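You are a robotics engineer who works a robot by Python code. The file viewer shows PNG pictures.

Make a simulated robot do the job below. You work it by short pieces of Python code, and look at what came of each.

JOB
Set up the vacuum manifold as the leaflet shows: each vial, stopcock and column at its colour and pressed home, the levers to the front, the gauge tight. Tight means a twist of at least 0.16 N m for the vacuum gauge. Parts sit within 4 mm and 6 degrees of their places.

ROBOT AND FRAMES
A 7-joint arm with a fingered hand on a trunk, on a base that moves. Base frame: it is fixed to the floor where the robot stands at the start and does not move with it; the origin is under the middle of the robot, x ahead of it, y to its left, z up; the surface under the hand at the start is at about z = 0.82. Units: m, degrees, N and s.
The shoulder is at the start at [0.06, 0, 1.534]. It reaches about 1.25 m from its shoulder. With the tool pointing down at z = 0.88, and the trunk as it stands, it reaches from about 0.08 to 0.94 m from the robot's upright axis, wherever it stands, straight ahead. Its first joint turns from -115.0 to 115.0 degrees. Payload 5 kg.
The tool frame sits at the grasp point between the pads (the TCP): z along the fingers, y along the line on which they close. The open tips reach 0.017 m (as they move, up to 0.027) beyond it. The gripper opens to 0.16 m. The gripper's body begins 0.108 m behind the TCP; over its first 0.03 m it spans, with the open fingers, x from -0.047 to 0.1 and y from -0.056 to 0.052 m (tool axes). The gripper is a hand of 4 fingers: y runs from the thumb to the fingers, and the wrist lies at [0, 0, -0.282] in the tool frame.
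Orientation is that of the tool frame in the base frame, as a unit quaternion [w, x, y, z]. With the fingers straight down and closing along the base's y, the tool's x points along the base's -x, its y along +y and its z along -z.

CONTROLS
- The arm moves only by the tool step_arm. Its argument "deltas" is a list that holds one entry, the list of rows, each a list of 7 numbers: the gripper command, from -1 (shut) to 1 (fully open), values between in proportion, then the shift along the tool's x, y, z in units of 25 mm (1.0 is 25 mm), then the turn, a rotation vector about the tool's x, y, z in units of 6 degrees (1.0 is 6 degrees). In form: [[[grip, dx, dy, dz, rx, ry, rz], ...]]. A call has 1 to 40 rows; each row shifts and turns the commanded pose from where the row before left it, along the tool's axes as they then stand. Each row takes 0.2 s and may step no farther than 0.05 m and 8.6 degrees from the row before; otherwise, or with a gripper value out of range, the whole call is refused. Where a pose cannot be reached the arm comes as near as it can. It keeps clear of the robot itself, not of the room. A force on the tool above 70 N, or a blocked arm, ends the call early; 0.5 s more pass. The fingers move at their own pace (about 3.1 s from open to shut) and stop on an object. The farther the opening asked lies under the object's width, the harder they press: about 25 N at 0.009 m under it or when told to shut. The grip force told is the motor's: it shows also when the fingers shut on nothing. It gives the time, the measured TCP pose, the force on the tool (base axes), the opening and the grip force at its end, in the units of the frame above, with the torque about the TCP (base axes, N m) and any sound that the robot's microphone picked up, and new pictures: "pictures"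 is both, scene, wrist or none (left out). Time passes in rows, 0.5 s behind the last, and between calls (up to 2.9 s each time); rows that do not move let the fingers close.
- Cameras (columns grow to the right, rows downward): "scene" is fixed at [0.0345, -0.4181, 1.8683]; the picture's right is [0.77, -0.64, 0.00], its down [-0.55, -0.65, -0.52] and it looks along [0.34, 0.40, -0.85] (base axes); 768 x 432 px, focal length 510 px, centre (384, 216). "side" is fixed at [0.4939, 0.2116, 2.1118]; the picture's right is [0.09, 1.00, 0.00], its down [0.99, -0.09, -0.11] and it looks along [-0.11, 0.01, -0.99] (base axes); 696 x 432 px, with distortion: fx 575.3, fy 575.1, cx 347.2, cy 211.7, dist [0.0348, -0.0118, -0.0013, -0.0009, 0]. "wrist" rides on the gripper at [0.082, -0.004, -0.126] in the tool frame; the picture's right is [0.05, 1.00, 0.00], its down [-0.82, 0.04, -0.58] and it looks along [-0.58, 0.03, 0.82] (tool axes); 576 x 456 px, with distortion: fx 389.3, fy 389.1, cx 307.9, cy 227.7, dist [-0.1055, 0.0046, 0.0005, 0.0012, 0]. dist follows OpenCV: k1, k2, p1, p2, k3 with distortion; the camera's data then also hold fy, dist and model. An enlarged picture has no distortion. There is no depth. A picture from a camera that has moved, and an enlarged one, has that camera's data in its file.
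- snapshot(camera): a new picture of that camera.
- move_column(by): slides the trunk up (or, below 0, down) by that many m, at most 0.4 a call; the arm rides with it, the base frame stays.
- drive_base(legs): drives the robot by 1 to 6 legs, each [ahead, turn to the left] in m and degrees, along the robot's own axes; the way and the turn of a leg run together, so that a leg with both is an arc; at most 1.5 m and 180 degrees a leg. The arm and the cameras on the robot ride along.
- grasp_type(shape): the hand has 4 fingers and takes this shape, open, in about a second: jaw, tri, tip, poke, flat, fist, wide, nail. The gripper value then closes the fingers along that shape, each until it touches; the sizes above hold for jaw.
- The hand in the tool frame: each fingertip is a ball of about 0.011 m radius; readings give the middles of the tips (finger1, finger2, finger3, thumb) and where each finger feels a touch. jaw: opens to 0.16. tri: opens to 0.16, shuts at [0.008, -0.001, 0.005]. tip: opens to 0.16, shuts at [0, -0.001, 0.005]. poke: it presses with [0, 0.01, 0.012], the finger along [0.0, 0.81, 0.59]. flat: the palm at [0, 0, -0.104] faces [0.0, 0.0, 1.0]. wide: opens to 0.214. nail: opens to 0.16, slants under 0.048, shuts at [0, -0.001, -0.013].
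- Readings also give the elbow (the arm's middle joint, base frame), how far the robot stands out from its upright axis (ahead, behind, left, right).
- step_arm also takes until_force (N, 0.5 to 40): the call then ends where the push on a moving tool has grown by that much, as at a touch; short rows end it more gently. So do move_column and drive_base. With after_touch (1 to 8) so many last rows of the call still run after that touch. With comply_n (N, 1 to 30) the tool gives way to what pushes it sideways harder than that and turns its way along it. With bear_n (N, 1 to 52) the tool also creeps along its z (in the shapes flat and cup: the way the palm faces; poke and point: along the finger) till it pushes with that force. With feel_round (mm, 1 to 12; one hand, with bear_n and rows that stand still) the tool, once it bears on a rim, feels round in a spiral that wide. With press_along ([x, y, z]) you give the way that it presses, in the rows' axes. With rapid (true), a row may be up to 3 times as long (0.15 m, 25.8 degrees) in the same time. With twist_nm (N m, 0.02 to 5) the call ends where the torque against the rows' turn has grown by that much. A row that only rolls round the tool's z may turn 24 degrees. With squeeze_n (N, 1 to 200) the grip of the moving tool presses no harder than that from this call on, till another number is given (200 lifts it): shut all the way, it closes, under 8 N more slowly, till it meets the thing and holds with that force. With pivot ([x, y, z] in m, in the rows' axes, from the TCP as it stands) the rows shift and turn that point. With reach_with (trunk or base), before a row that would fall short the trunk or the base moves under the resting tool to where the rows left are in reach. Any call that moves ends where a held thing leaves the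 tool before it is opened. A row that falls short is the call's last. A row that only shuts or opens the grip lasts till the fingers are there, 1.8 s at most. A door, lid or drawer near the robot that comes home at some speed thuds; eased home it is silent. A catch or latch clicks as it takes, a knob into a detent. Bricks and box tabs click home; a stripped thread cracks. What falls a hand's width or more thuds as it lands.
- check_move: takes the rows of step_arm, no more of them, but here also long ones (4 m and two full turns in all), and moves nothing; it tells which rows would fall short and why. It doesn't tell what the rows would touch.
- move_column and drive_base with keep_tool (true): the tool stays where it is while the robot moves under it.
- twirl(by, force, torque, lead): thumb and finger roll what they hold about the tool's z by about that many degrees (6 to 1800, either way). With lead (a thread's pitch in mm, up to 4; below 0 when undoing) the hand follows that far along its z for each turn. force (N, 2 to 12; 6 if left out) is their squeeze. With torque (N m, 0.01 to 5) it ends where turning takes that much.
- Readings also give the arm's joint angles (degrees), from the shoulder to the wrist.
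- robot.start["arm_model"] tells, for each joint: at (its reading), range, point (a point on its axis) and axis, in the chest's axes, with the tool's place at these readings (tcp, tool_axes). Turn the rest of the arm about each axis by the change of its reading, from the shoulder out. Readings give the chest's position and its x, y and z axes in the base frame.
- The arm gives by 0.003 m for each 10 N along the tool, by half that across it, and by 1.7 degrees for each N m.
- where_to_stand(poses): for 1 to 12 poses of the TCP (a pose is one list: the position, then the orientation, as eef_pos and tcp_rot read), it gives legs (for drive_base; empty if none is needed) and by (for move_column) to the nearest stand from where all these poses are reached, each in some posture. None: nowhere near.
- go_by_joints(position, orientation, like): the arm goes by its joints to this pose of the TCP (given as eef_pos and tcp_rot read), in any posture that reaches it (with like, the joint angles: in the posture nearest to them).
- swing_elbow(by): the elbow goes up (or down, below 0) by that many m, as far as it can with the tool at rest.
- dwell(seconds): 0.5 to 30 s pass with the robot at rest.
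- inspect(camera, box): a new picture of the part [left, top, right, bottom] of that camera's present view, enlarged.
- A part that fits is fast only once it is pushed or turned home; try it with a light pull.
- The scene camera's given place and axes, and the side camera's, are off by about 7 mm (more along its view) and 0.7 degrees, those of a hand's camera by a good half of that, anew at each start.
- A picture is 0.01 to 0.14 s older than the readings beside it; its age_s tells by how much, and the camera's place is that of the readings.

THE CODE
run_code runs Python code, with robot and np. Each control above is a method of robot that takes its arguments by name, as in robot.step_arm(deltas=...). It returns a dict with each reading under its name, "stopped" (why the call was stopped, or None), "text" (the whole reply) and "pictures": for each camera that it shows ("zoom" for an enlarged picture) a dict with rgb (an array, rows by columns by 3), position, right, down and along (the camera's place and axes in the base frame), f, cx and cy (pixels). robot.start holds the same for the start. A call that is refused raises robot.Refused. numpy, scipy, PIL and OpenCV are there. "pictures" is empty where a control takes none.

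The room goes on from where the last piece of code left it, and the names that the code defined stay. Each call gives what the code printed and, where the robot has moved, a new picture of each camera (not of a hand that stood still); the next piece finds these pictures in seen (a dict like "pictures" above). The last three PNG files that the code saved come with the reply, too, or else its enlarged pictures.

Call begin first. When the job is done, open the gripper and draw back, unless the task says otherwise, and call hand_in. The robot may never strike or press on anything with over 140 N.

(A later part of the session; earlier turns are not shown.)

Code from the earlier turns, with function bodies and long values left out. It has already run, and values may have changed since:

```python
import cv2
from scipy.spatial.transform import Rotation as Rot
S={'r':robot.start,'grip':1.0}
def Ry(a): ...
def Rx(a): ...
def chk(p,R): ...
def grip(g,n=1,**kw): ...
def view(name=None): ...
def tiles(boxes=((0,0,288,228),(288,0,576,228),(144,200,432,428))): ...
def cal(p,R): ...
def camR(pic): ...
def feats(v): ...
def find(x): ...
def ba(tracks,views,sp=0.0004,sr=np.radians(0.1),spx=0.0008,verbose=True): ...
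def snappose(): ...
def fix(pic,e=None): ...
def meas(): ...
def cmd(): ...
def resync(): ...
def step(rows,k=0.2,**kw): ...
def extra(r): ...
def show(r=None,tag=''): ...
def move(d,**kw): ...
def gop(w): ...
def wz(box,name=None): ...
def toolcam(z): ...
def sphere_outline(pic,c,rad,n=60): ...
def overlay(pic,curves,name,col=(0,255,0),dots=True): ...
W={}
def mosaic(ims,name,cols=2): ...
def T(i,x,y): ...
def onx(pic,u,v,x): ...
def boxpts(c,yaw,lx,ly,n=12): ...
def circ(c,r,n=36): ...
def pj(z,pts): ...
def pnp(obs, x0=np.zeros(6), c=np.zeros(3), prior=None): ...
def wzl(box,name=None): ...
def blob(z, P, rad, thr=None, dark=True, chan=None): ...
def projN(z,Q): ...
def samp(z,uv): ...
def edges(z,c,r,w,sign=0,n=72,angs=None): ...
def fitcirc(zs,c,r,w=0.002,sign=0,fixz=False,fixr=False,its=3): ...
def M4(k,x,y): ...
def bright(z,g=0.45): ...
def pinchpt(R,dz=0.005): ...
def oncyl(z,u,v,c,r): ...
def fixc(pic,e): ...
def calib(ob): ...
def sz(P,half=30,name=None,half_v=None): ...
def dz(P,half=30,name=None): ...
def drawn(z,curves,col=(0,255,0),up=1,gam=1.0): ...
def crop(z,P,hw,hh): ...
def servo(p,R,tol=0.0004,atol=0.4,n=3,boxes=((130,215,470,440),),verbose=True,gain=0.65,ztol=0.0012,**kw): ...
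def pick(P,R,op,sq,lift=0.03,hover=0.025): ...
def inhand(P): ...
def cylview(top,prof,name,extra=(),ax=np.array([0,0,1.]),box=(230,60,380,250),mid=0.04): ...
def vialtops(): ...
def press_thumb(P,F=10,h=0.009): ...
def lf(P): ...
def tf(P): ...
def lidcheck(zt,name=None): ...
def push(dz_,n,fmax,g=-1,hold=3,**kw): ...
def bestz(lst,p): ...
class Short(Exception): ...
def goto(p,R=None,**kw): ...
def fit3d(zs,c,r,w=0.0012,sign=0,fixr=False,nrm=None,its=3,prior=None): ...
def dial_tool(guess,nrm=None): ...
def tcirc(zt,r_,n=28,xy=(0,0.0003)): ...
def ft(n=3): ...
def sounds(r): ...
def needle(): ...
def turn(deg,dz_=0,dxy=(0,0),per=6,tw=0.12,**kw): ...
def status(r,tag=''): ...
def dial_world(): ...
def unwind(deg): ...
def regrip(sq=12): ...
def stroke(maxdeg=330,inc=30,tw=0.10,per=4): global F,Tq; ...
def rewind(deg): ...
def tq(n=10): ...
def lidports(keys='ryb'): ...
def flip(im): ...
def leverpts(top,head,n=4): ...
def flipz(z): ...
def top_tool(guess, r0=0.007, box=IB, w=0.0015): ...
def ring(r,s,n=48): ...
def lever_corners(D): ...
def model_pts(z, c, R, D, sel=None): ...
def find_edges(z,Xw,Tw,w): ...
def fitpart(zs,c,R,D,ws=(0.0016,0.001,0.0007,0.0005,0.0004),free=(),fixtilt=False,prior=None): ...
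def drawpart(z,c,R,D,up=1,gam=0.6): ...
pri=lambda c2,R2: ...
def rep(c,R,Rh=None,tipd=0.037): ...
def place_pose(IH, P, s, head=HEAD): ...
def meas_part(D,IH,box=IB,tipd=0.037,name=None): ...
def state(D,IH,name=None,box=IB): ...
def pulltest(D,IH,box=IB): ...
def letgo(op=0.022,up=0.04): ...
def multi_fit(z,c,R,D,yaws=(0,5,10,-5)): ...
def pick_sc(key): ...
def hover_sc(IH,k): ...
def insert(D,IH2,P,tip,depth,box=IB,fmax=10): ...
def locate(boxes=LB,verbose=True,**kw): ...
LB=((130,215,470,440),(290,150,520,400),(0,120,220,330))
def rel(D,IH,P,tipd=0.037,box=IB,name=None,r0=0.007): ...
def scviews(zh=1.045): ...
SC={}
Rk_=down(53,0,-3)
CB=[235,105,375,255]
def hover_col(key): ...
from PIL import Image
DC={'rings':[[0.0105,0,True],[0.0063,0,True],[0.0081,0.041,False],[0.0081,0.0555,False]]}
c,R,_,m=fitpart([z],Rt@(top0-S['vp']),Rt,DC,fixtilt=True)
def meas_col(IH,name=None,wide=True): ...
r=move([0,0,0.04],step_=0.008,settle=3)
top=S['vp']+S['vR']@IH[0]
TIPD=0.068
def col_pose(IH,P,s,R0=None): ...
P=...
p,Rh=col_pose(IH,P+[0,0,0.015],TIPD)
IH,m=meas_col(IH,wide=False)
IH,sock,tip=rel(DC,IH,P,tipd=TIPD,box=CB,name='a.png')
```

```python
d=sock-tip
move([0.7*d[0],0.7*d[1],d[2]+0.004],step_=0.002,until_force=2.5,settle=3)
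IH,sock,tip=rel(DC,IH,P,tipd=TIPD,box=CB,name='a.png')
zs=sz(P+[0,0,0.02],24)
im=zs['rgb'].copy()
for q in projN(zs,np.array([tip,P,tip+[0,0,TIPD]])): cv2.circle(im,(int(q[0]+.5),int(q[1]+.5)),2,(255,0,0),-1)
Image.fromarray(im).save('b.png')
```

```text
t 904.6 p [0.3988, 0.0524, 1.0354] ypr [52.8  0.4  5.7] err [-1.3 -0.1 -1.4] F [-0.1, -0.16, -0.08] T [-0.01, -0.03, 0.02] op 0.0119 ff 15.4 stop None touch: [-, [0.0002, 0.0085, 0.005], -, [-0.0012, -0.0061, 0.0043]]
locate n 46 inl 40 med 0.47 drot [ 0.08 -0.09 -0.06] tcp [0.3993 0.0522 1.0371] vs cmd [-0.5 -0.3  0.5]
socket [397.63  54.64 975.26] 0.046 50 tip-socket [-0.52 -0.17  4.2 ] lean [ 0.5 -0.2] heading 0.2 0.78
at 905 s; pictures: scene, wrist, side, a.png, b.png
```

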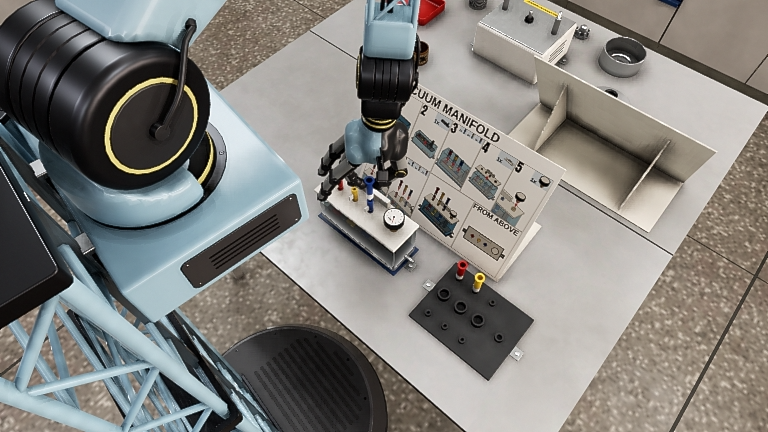

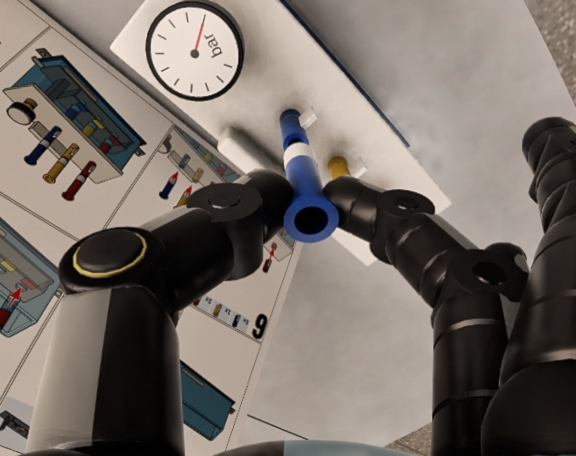

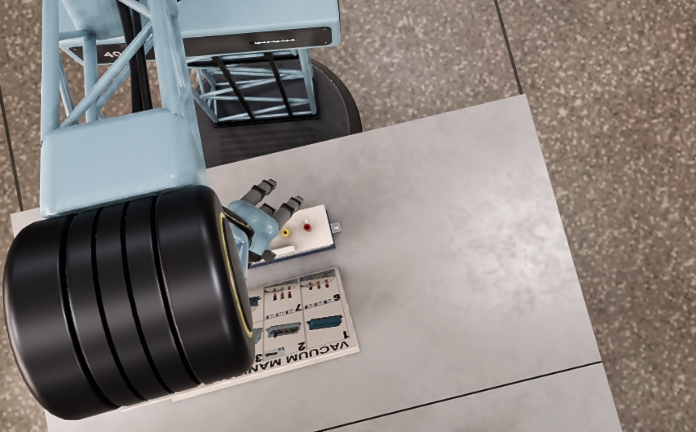

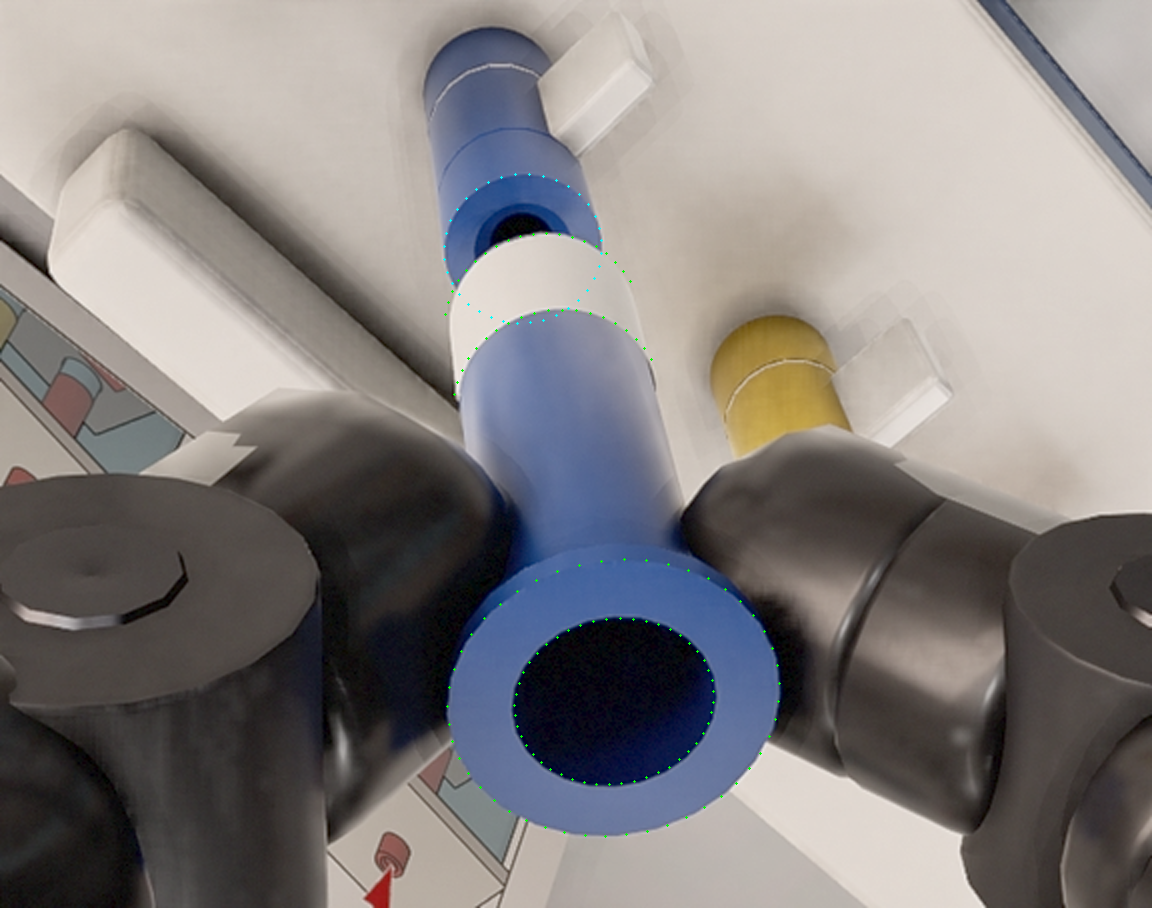

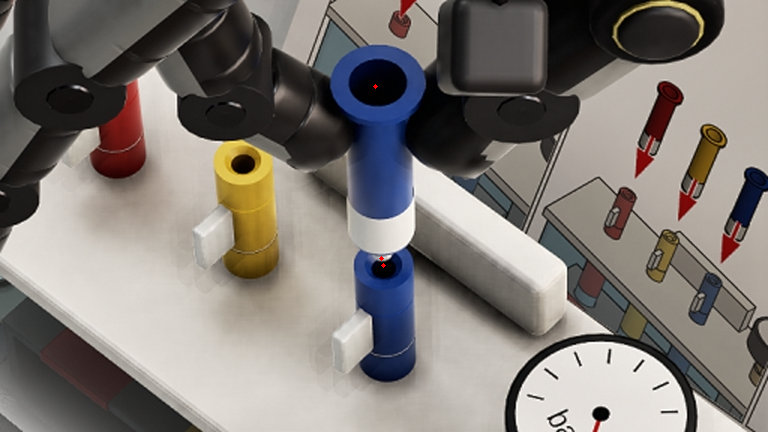

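```python
r=move([0.0005,-0.0001,-0.0042-0.005],step_=0.0008,until_force=3,settle=3); sounds(r)
IH,top=state(DC,IH,name='a.png',box=CB)
zs=sz(P+[0,0,0.02],24,'b.png')
```

```text
t 908.0 p [0.3994, 0.0524, 1.0276] ypr [52.8  0.4  5.7] err [-0.9 -0.   0.2] F [0.27, -0.06, 0.07] T [0.0, 0.01, -0.03] op 0.0119 ff 15.1 stop None touch: [-, [-0.0001, 0.0087, 0.0049], -, [-0.001, -0.0062, 0.0039]]
top [ 397.67   53.8  1037.99] in hand [ -0.3   3.5 -10.2] lean [ 0.2 -0.6] heading 0.2 fit 0.77
at 908 s; pictures: scene, wrist, side, a.png, b.png
```

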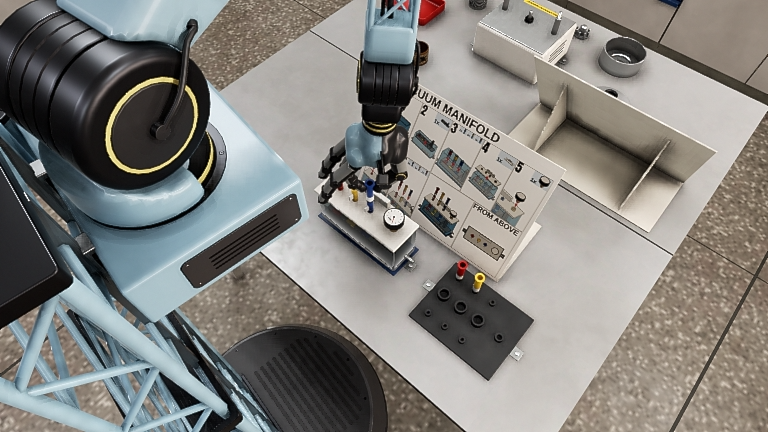

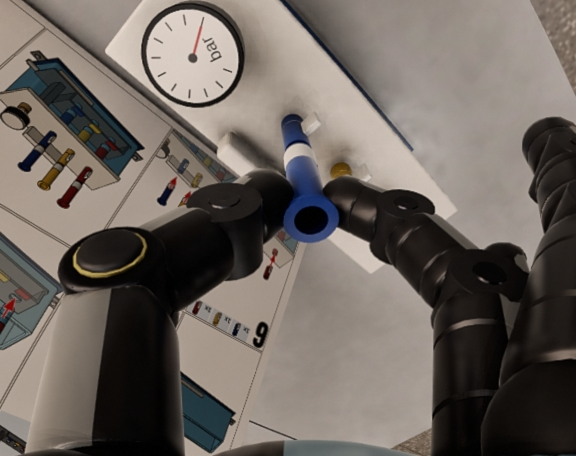

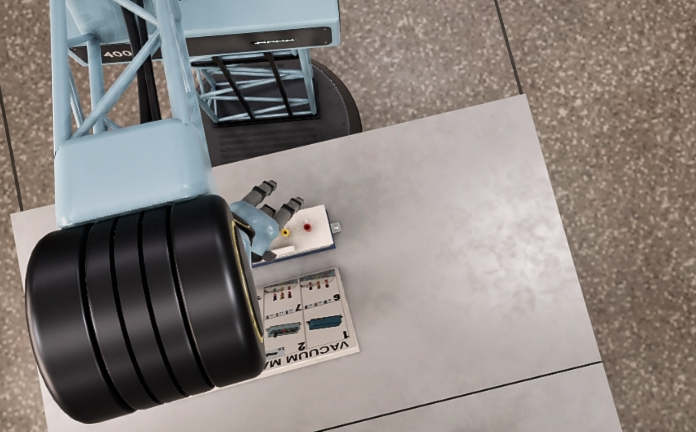

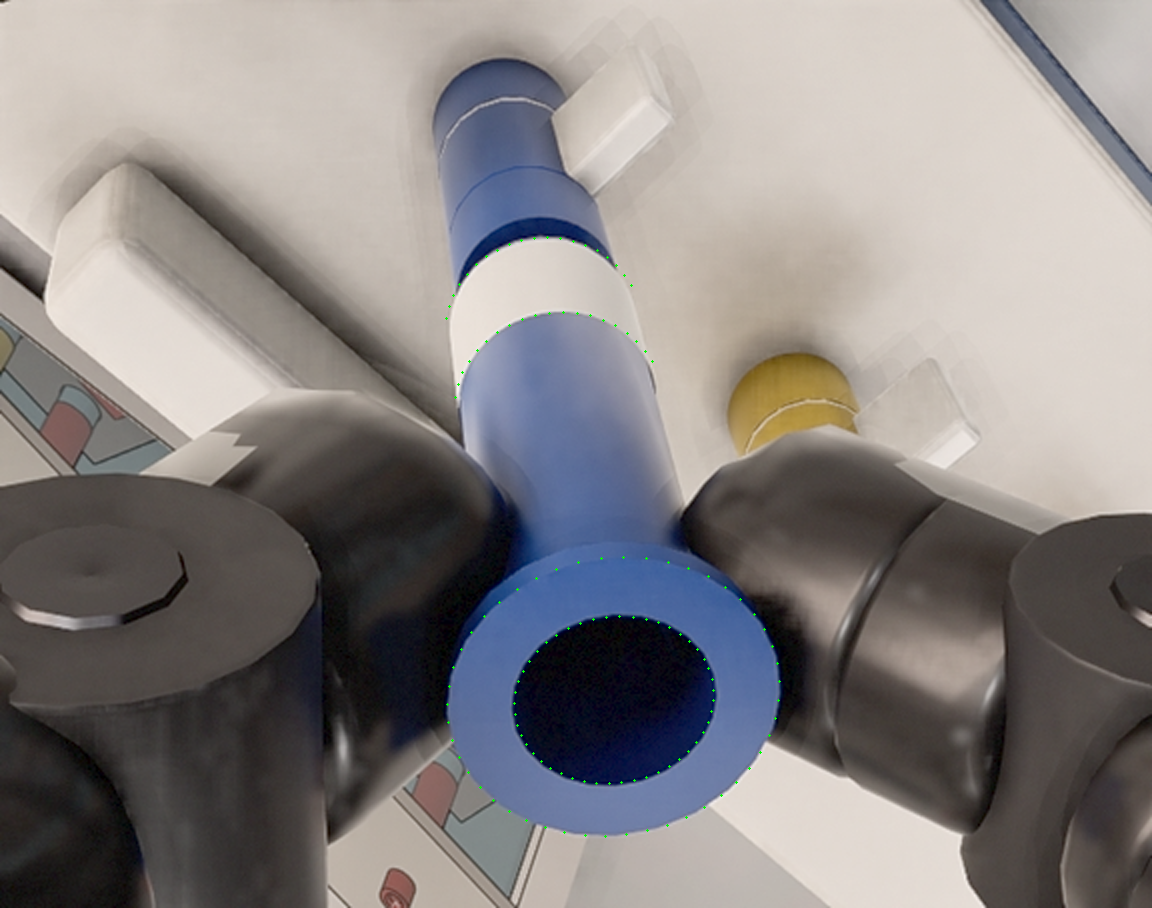

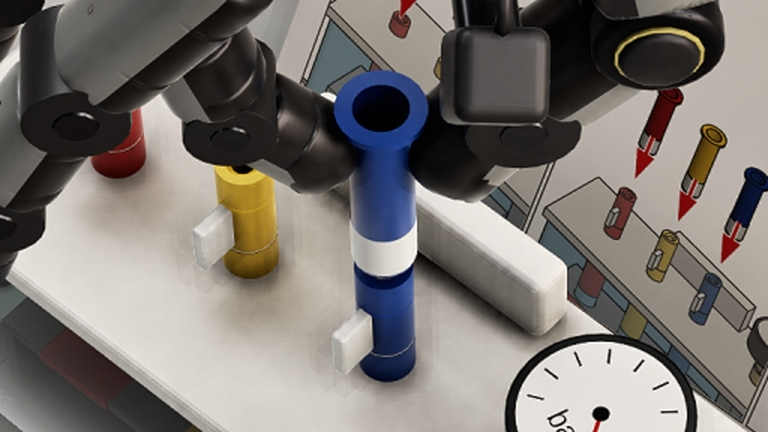

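```python
r=push(-0.0008,14,9,squeeze_n=20)
IH,top=state(DC,IH,name='a.png',box=CB)
zs=sz(P+[0,0,0.02],24,'b.png')
```

```text
cmd z 1.0266 z 1.0261 F [0.46, -0.13, -0.06] T [0.0, -0.04, 0.02]  
  cmd z 1.0258 z 1.0247 F [0.15, 0.14, 0.03] T [0.0, 0.01, 0.02]  
  cmd z 1.025 z 1.0247 F [-0.01, -0.04, 0.13] T [-0.03, 0.01, 0.02]  
  cmd z 1.0242 z 1.0231 F [-0.22, -0.15, 0.44] T [-0.01, -0.02, 0.02]  heard: snap, pop
  cmd z 1.0234 z 1.0231 F [-0.57, 0.3, 0.75] T [0.0, -0.02, 0.01]  
  cmd z 1.0226 z 1.0228 F [-0.03, 0.18, 3.33] T [0.01, -0.02, 0.0]  
  cmd z 1.0218 z 1.0226 F [0.35, 0.01, 6.81] T [0.0, 0.01, 0.0]  
  cmd z 1.021 z 1.0226 F [-0.13, -0.04, 6.43] T [-0.02, 0.0, -0.02]  
  cmd z 1.0202 z 1.0231 F [-0.21, -0.11, 9.45] T [-0.02, 0.0, 0.0]  
top [ 398.41   54.01 1034.37] in hand [ -0.5   3.4 -10.7] lean [ 0.7 -0.6] heading 0.3 fit 0.78
at 916 s; pictures: scene, wrist, side, a.png, b.png
```

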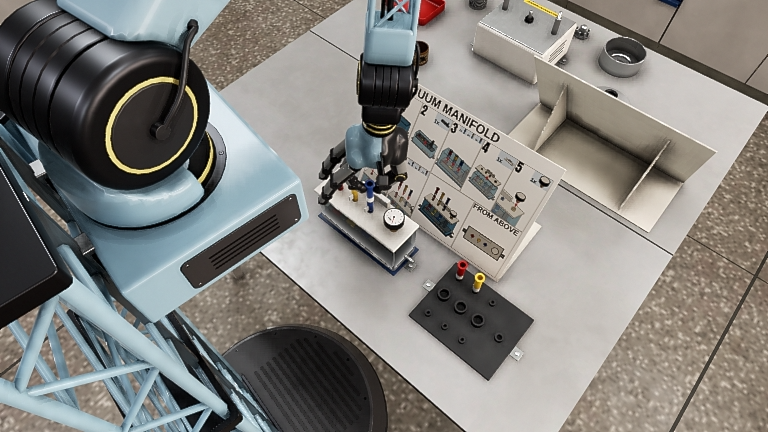

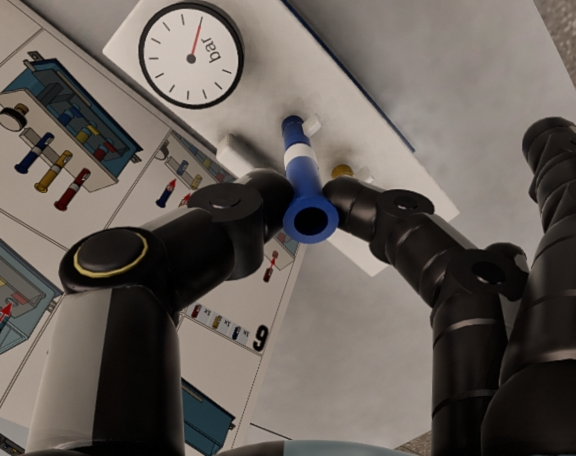

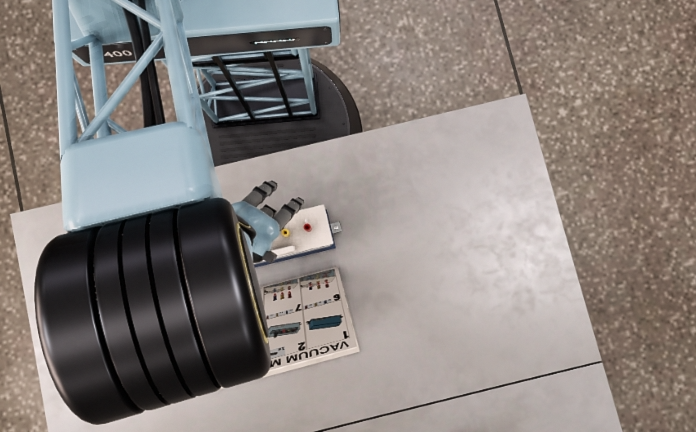

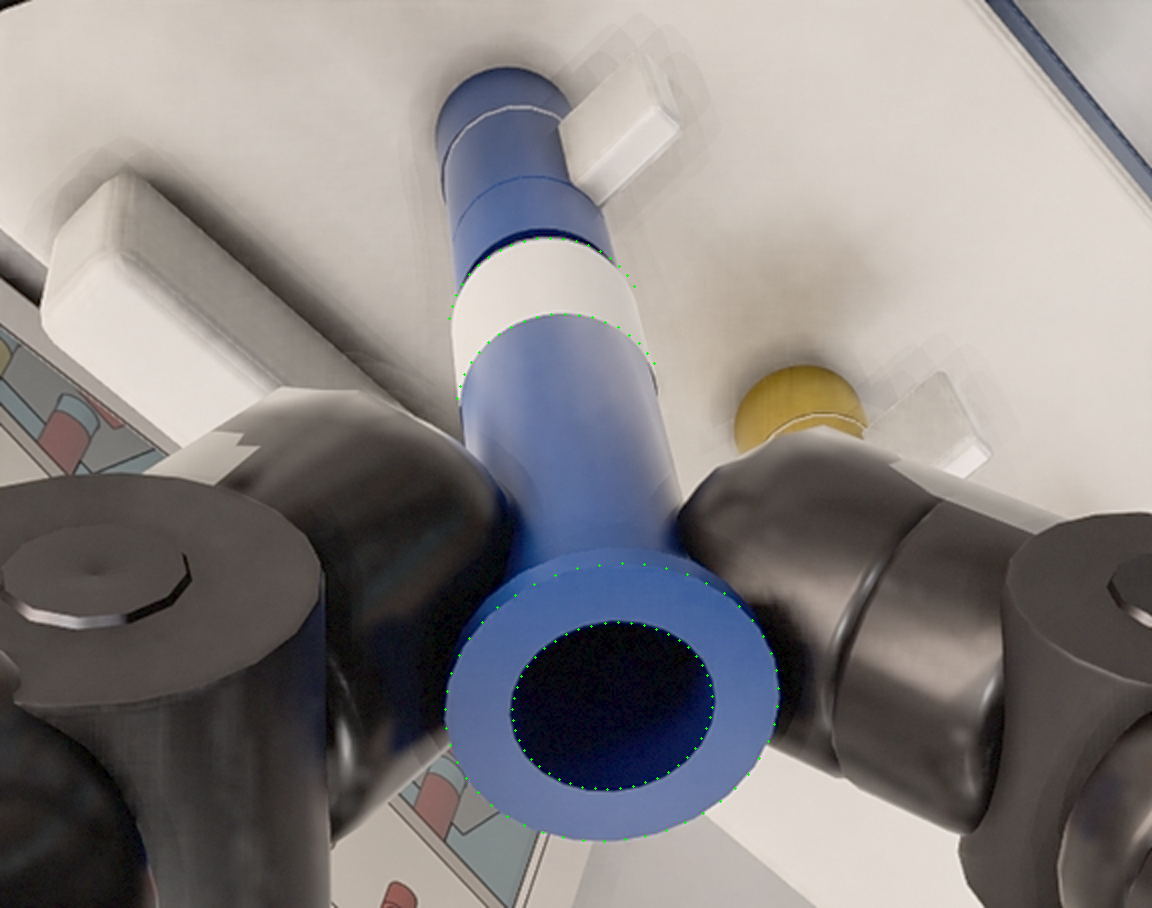

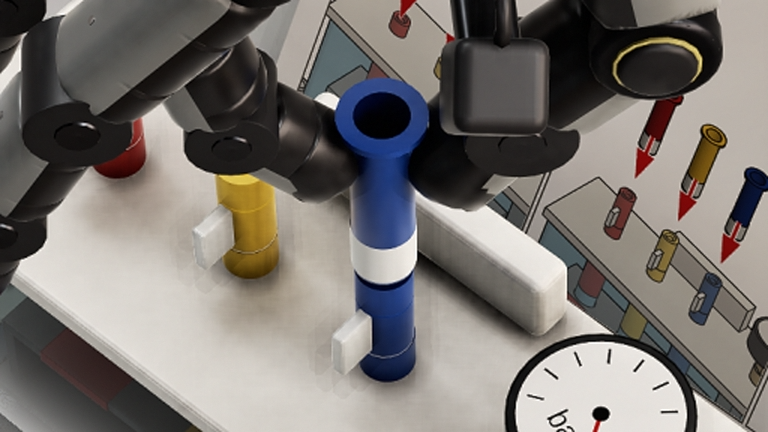

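```python
print(r['text'])
r=push(-0.0008,3,12)
r=push(0.0012,5,-4)
r=push(0.0004,10,1.0)
IH,top=state(DC,IH,name='a.png',box=CB)
zs=sz(P+[0,0,0.02],24,'b.png')
```

```text
time_s: 916.1
eef_pos: [0.3999, 0.0528, 1.0231]
tcp_rot: [-0.025, -0.445, 0.894, 0.044]
force: [0.8, -1.1, 8.6]
mean force: [-0.21, -0.11, 9.45]
wrist_torque: [-0.02, 0.0, 0.0]
opening: 0.0112
finger_force: 20.0
shape: tip
fingertips: [[0.0305, 0.0945, 0.0047], [0.0, 0.0159, 0.0052], [-0.03, 0.0934, 0.005], [0.0006, -0.0146, 0.0044]]
touch: [-, [-0.0001, 0.0093, 0.0052], -, [0.0001, -0.0064, 0.0038]]
joint angles: [-13.7, 58.8, -7.4, 137.3, -41.7, -15.5, -93.0]
elbow: [0.4962, 0.0983, 1.757]
joints allow a turn about the tool's z of: [360.0, -130.0]
trunk travel left (down, up): [-0.889, 0.101]
robot x, y, heading: [-0.0012, 0.0001, 0.1]
stands out: [0.578, 0.31, 0.35, 0.35]
chest position: [-0.0007, 0.0004, 1.5336]
chest axes: [[1.0, 0.0, 0.0001], [0.0, 1.0, -0.0001], [-0.0001, 0.0001, 1.0]]
  cmd z 1.0194 z 1.0228 F [0.05, -0.41, 12.26] T [-0.01, -0.03, 0.0]  
  cmd z 1.0206 z 1.0229 F [0.13, 0.05, 10.23] T [0.02, -0.04, 0.03]  
  cmd z 1.0218 z 1.0232 F [0.33, -0.29, 6.45] T [0.0, -0.01, 0.0]  
  cmd z 1.023 z 1.0234 F [0.44, -0.05, 4.09] T [-0.01, 0.01, -0.04]  
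  cmd z 1.0242 z 1.025 F [0.16, 0.17, 1.24] T [-0.01, 0.01, 0.01]  
  cmd z 1.0246 z 1.0247 F [0.38, -0.19, 0.39] T [0.02, -0.02, 0.03]  
  cmd z 1.025 z 1.0246 F [0.0, -0.31, -0.64] T [-0.02, 0.02, 0.01]  
  cmd z 1.0254 z 1.0246 F [0.11, -0.52, 0.14] T [-0.01, -0.03, -0.02]  
  cmd z 1.0258 z 1.0279 F [0.06, -0.21, -0.04] T [0.0, -0.02, 0.02]  
  cmd z 1.0262 z 1.0279 F [0.29, -0.05, -0.02] T [-0.01, -0.03, -0.01]  
  cmd z 1.0266 z 1.0279 F [-0.27, -0.24, -0.25] T [-0.01, -0.01, -0.02]  
  cmd z 1.027 z 1.0264 F [0.14, 0.27, -0.06] T [0.0, -0.02, 0.01]  
  cmd z 1.0274 z 1.0264 F [0.13, -0.1, -0.33] T [-0.01, -0.02, 0.01]  
  cmd z 1.0278 z 1.0263 F [0.22, -0.23, -0.42] T [-0.01, 0.02, -0.01]  
  cmd z 1.0282 z 1.0263 F [0.0, 0.31, -0.24] T [-0.02, 0.02, -0.02]  
top [ 399.17   53.48 1037.85] in hand [ -0.5   3.2 -10.2] lean [ 0.8 -0.7] heading 0.2 fit 0.74
at 930 s; pictures: scene, wrist, side, a.png, b.png
```

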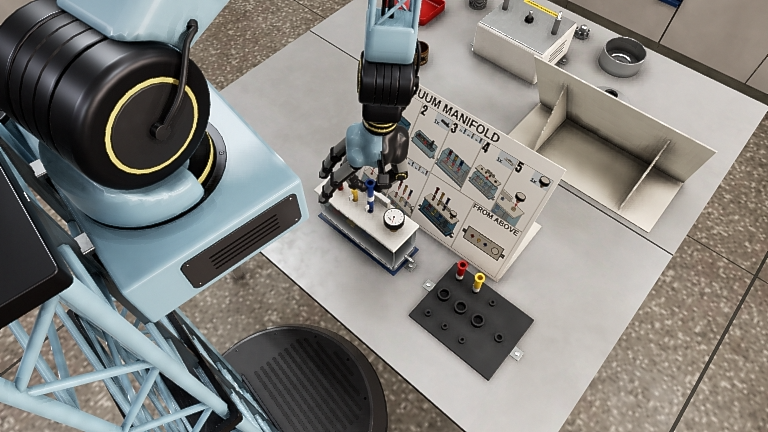

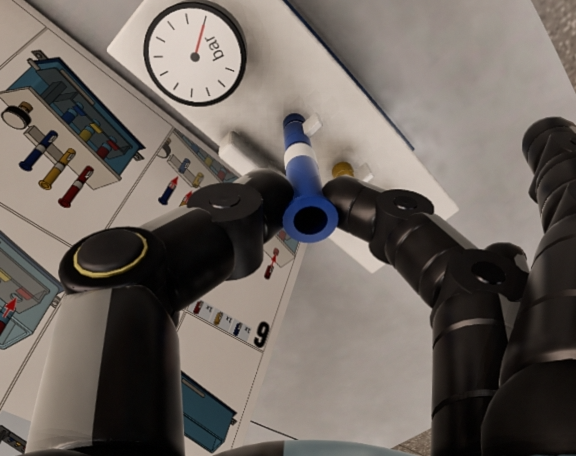

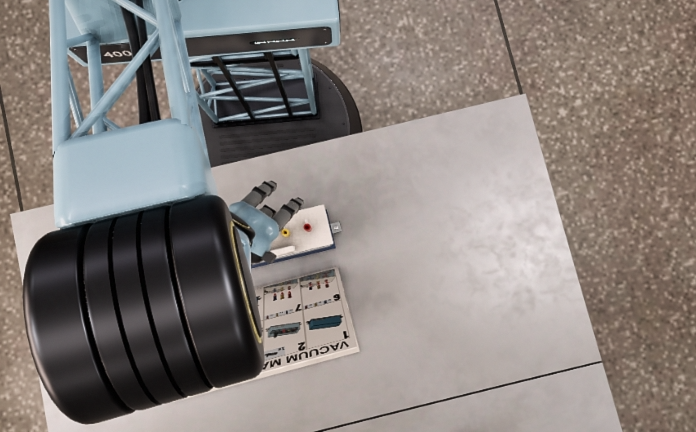

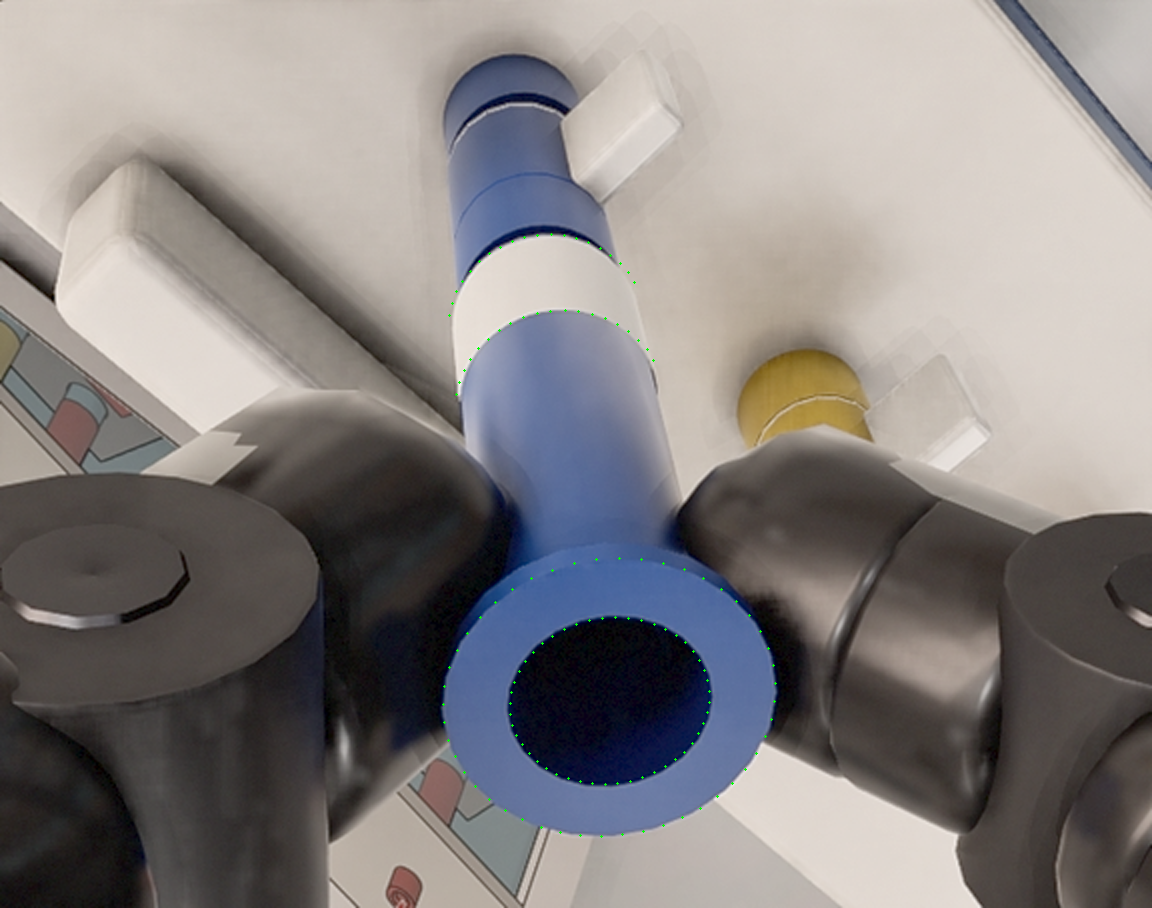

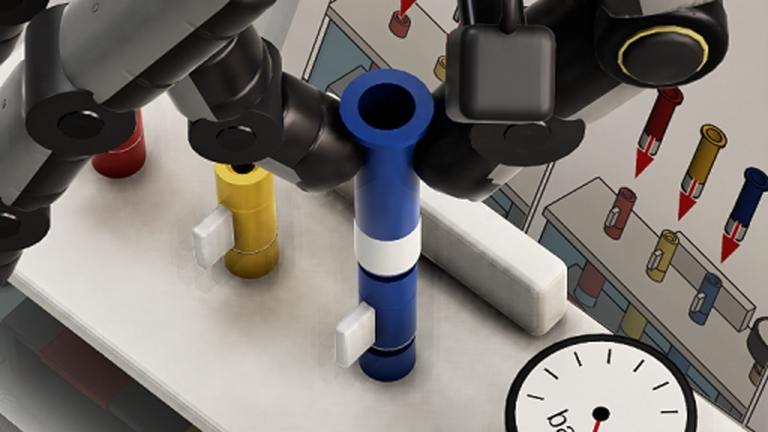

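```python
r=move([-0.001,0.0009,0],settle=3,squeeze_n=10); sounds(r)
IH,top=state(DC,IH,box=CB)
r=push(-0.0008,14,7)
IH,top=state(DC,IH,name='a.png',box=CB)
zs=sz(P+[0,0,0.02],24,'b.png')
```

```text
t 930.6 p [0.4005, 0.0536, 1.0268] ypr [52.8  0.2  5.7] err [ 1.4  0.3 -1.4] F [-0.16, -0.13, 0.15] T [0.0, -0.01, -0.04] op 0.0111 ff 10.8 stop None touch: [-, [0.0004, 0.0094, 0.0054], -, [0.0005, -0.0058, 0.0053]]
top [ 398.25   54.37 1037.95] in hand [-0.4  3.2 -9.9] lean [ 0.6 -0.5] heading 0.2 fit 0.85
  cmd z 1.0271 z 1.0268 F [0.12, -0.08, -0.17] T [0.01, -0.02, 0.0]  
  cmd z 1.0263 z 1.0257 F [0.14, 0.13, -0.14] T [-0.02, -0.01, -0.01]  
  cmd z 1.0255 z 1.0254 F [0.08, -0.34, -0.14] T [0.0, -0.01, 0.01]  
  cmd z 1.0247 z 1.0242 F [0.5, -0.3, -0.18] T [0.01, -0.02, -0.02]  
  cmd z 1.0239 z 1.0242 F [0.22, -0.06, -0.07] T [-0.03, -0.04, 0.02]  
  cmd z 1.0231 z 1.0238 F [0.04, 0.24, 2.32] T [-0.06, 0.01, -0.01]  
  cmd z 1.0223 z 1.0234 F [-0.15, -0.22, 5.65] T [0.02, -0.02, 0.0]  
  cmd z 1.0215 z 1.0233 F [0.15, 0.18, 6.37] T [-0.03, 0.0, -0.04]  
  cmd z 1.0207 z 1.023 F [-0.08, 0.04, 8.86] T [-0.03, 0.0, -0.01]  
top [ 398.15   54.48 1034.54] in hand [ -0.4   3.5 -10.6] lean [ 0.4 -0.4] heading 0.2 fit 0.75
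at 939 s; pictures: scene, wrist, side, a.png, b.png
```

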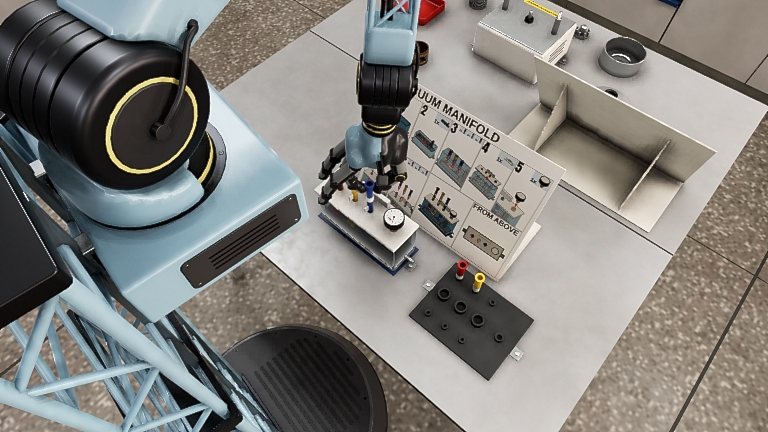

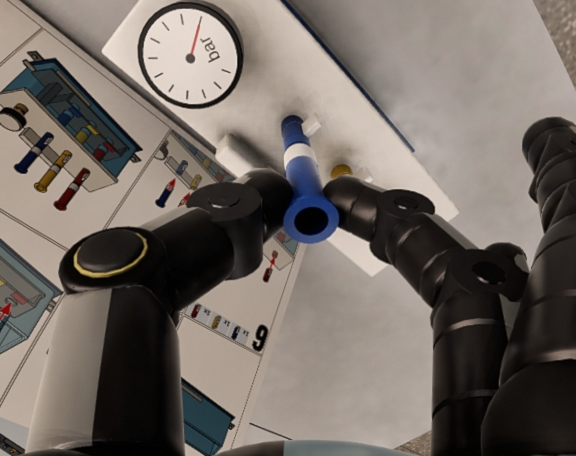

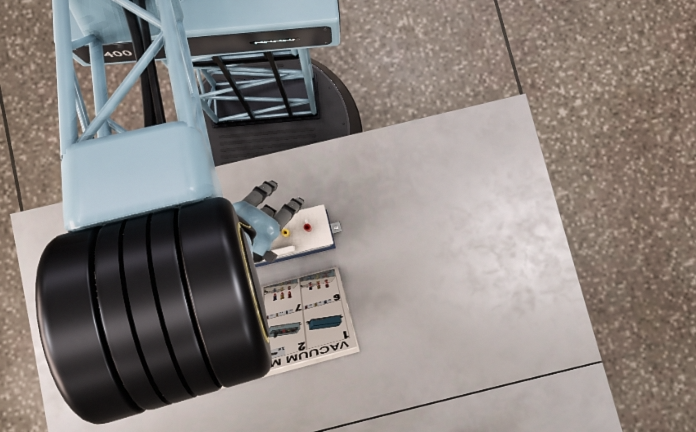

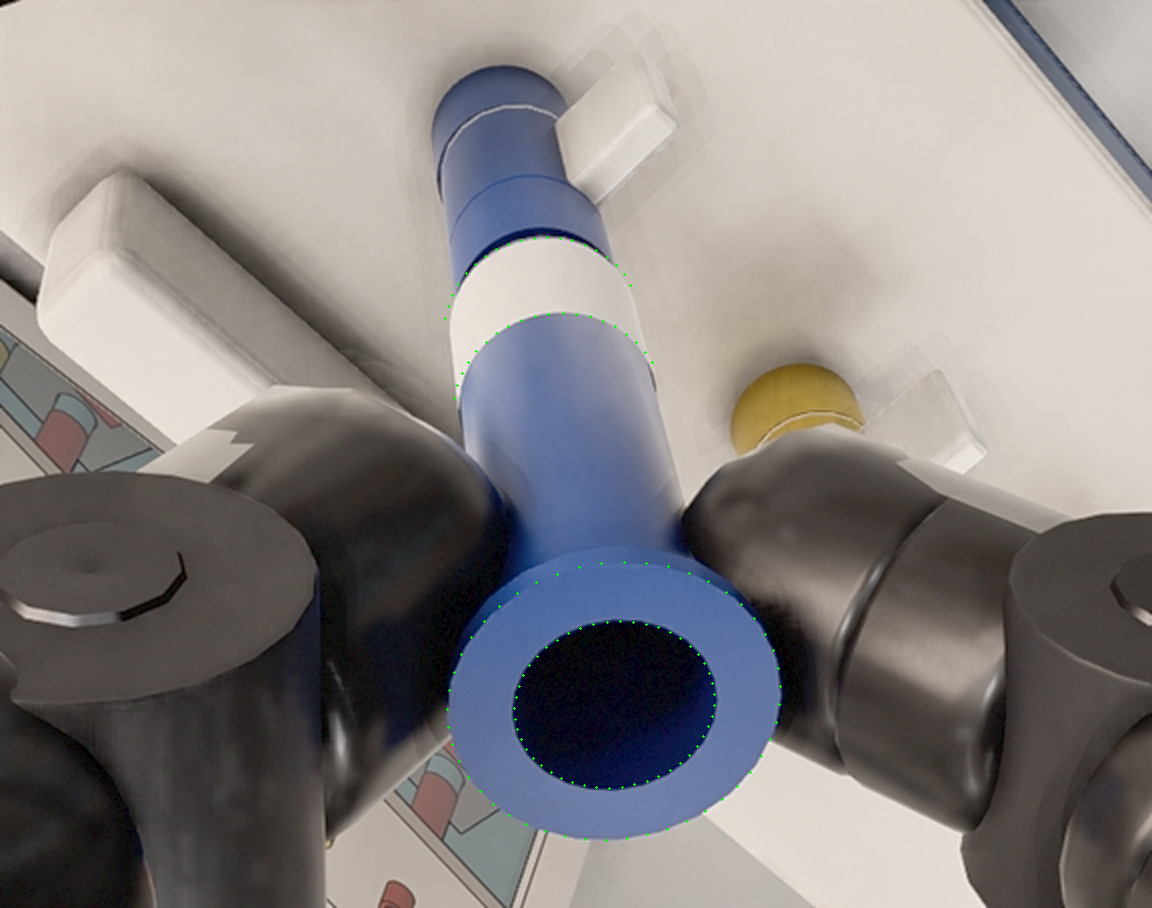

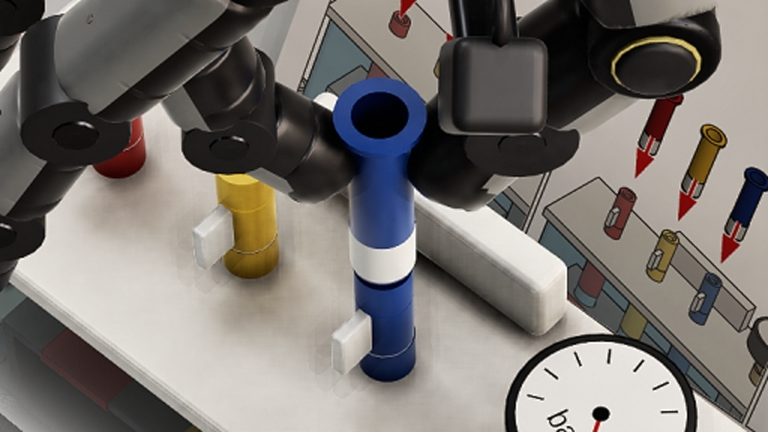

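```python
r=push(0.0012,4,-1.5)
r=push(0.002,3,1.5)
IH,top=state(DC,IH,box=CB)
zs=sz(P+[0,0,0.02],24,'b.png')
r=push(0.003,2,1.5)
IH,top=state(DC,IH,name='a.png',box=CB)
zs=sz(P+[0,0,0.02],24,'c.png')
```

```text
cmd z 1.0219 z 1.0232 F [0.12, -0.05, 7.32] T [-0.01, -0.03, 0.01]  
  cmd z 1.0231 z 1.0236 F [-0.09, -0.29, 3.53] T [-0.04, -0.01, 0.01]  
  cmd z 1.0243 z 1.0243 F [0.38, -0.36, 0.37] T [-0.01, -0.03, -0.01]  
  cmd z 1.0263 z 1.0276 F [0.3, 0.14, 0.08] T [0.0, 0.01, -0.02]  
  cmd z 1.0283 z 1.0273 F [0.19, -0.31, 0.3] T [-0.03, 0.01, 0.0]  
  cmd z 1.0303 z 1.0303 F [-0.36, -0.09, -0.15] T [-0.01, -0.01, -0.02]  
top [ 397.9    54.51 1040.53] in hand [-0.5  3.2 -9.6] lean [ 0.7 -0.6] heading 0.2 fit 0.75
  cmd z 1.0333 z 1.033 F [0.23, -0.02, 0.21] T [-0.02, 0.0, 0.03]  
  cmd z 1.0363 z 1.0369 F [-0.28, -0.03, -0.25] T [0.04, 0.02, -0.01]  
top [ 397.81   53.92 1046.33] in hand [-0.5  3.2 -9.7] lean [ 1.  -0.7] heading 0.2 fit 0.75
at 946 s; pictures: scene, wrist, side, b.png, a.png, c.png
```

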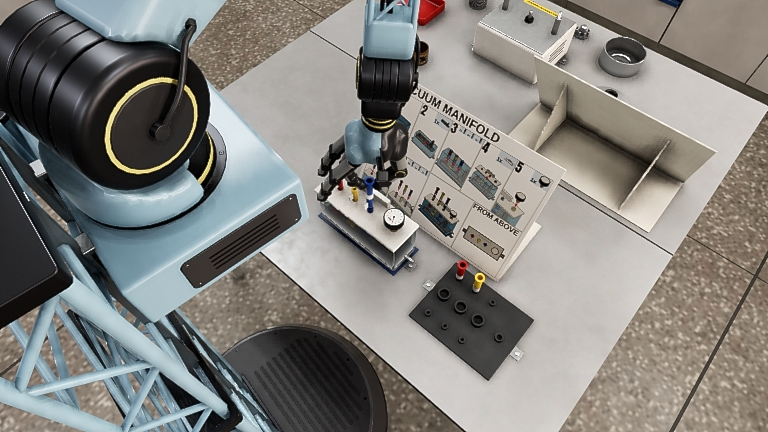

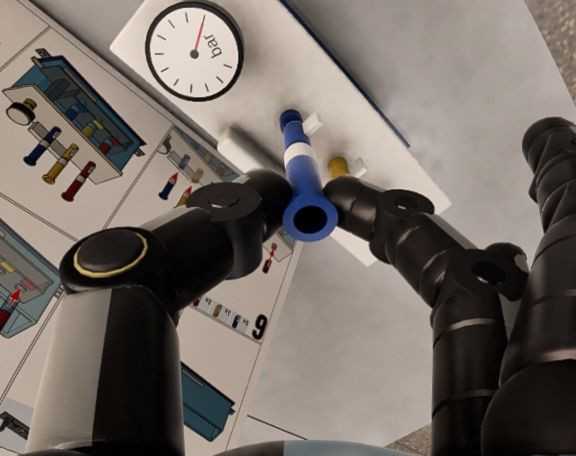

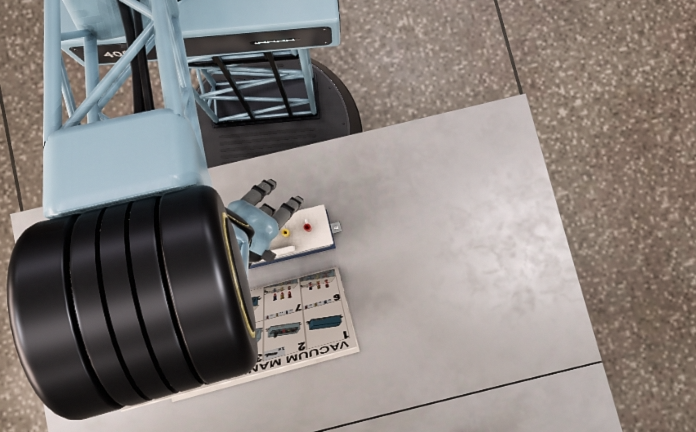

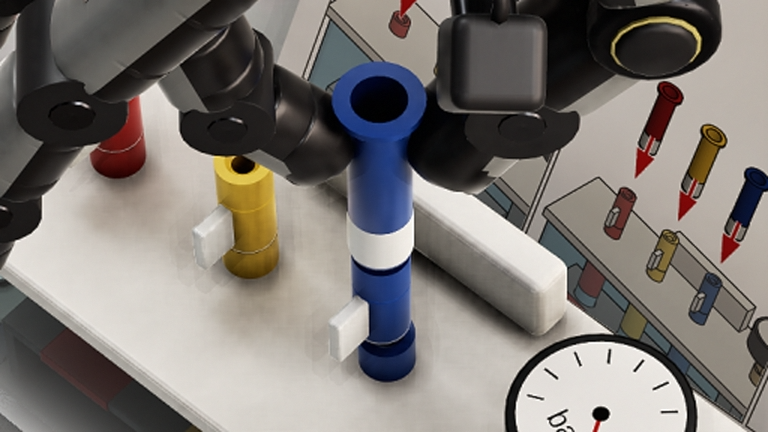

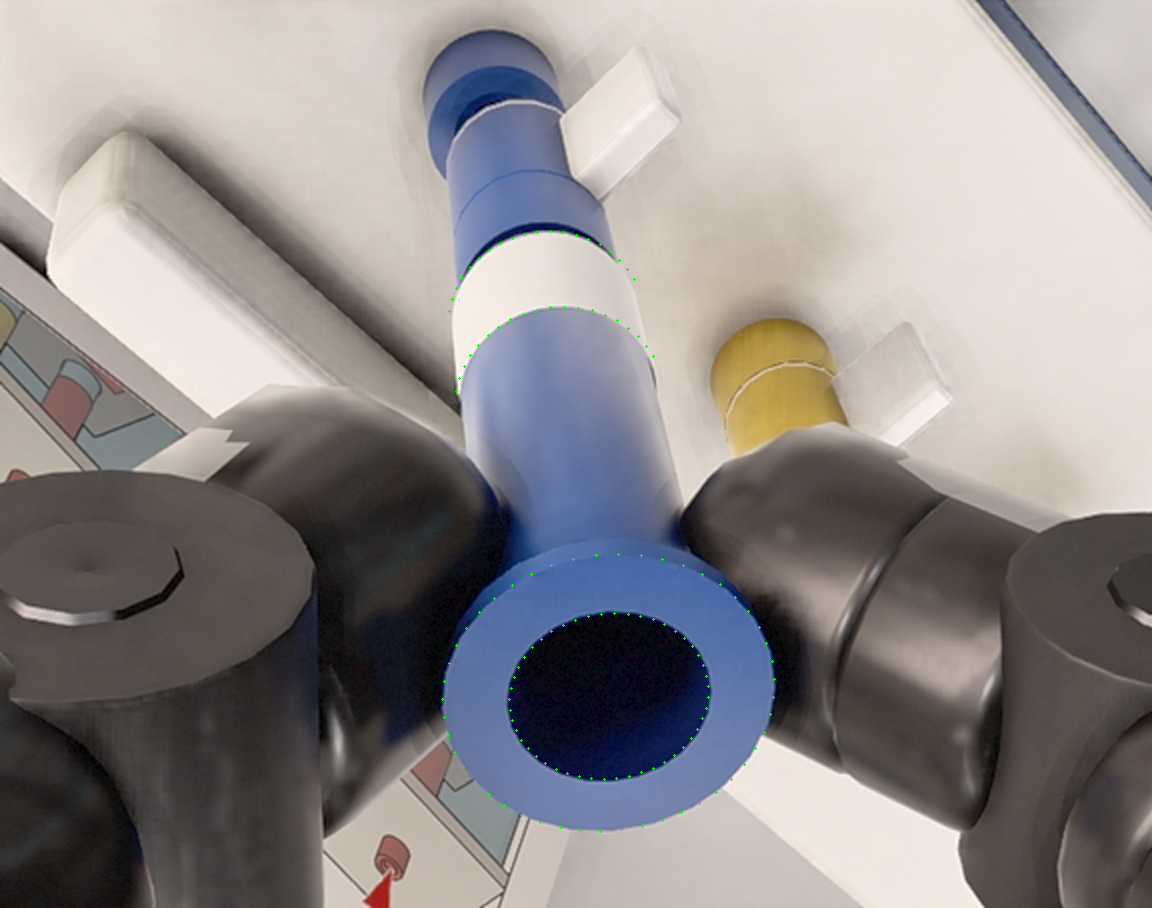

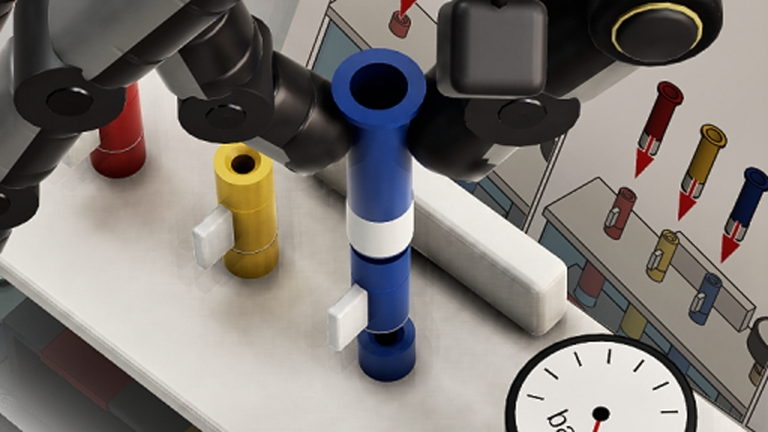

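```python
def straighten(IH,top,want,gain=0.8,**kw):
    Rw=S['vR']@IH[1]; a=Rw[:,2]; v=np.cross(a,[0,0,1.]); dR=Rot.from_rotvec(v*gain).as_matrix()
    p0,R0=cmd(); t0=p0+R0@IH[0]; Rn=dR@R0
    d=np.array([want[0]-top[0],want[1]-top[1],0])*gain
    return goto(t0+d-Rn@IH[0],Rn,step_=0.002,settle=3,quiet=True,**kw)
AX=np.array([0.39765,0.0547])
straighten(IH,top,AX)
IH,top=state(DC,IH,box=CB)
r=move([0,0,-0.004],step_=0.001,until_force=2,settle=3); sounds(r)
IH,top=state(DC,IH,name='a.png',box=CB)
zs=sz(P+[0,0,0.02],24,'c.png')
```

```text
top [ 398.57   54.79 1046.49] in hand [-0.4  3.2 -9.8] lean [ 0.3 -0.2] heading 0.2 fit 0.83
 t 948.4 p [0.4008, 0.0532, 1.0321] ypr [52.8  0.4  4.8] err [ 1.5 -0.6 -0.4] F [0.08, 0.18, -0.21] T [-0.03, 0.01, 0.01] op 0.0105 ff 9.7 stop None touch: [-, [0.0007, 0.0096, 0.0047], -, [-0.0001, -0.0058, 0.0057]]
top [ 398.01   54.65 1042.76] in hand [-0.4  3.2 -9.7] lean [ 0.3 -0.2] heading 0.2 fit 0.8
at 948 s; pictures: scene, wrist, side, a.png, c.png
```

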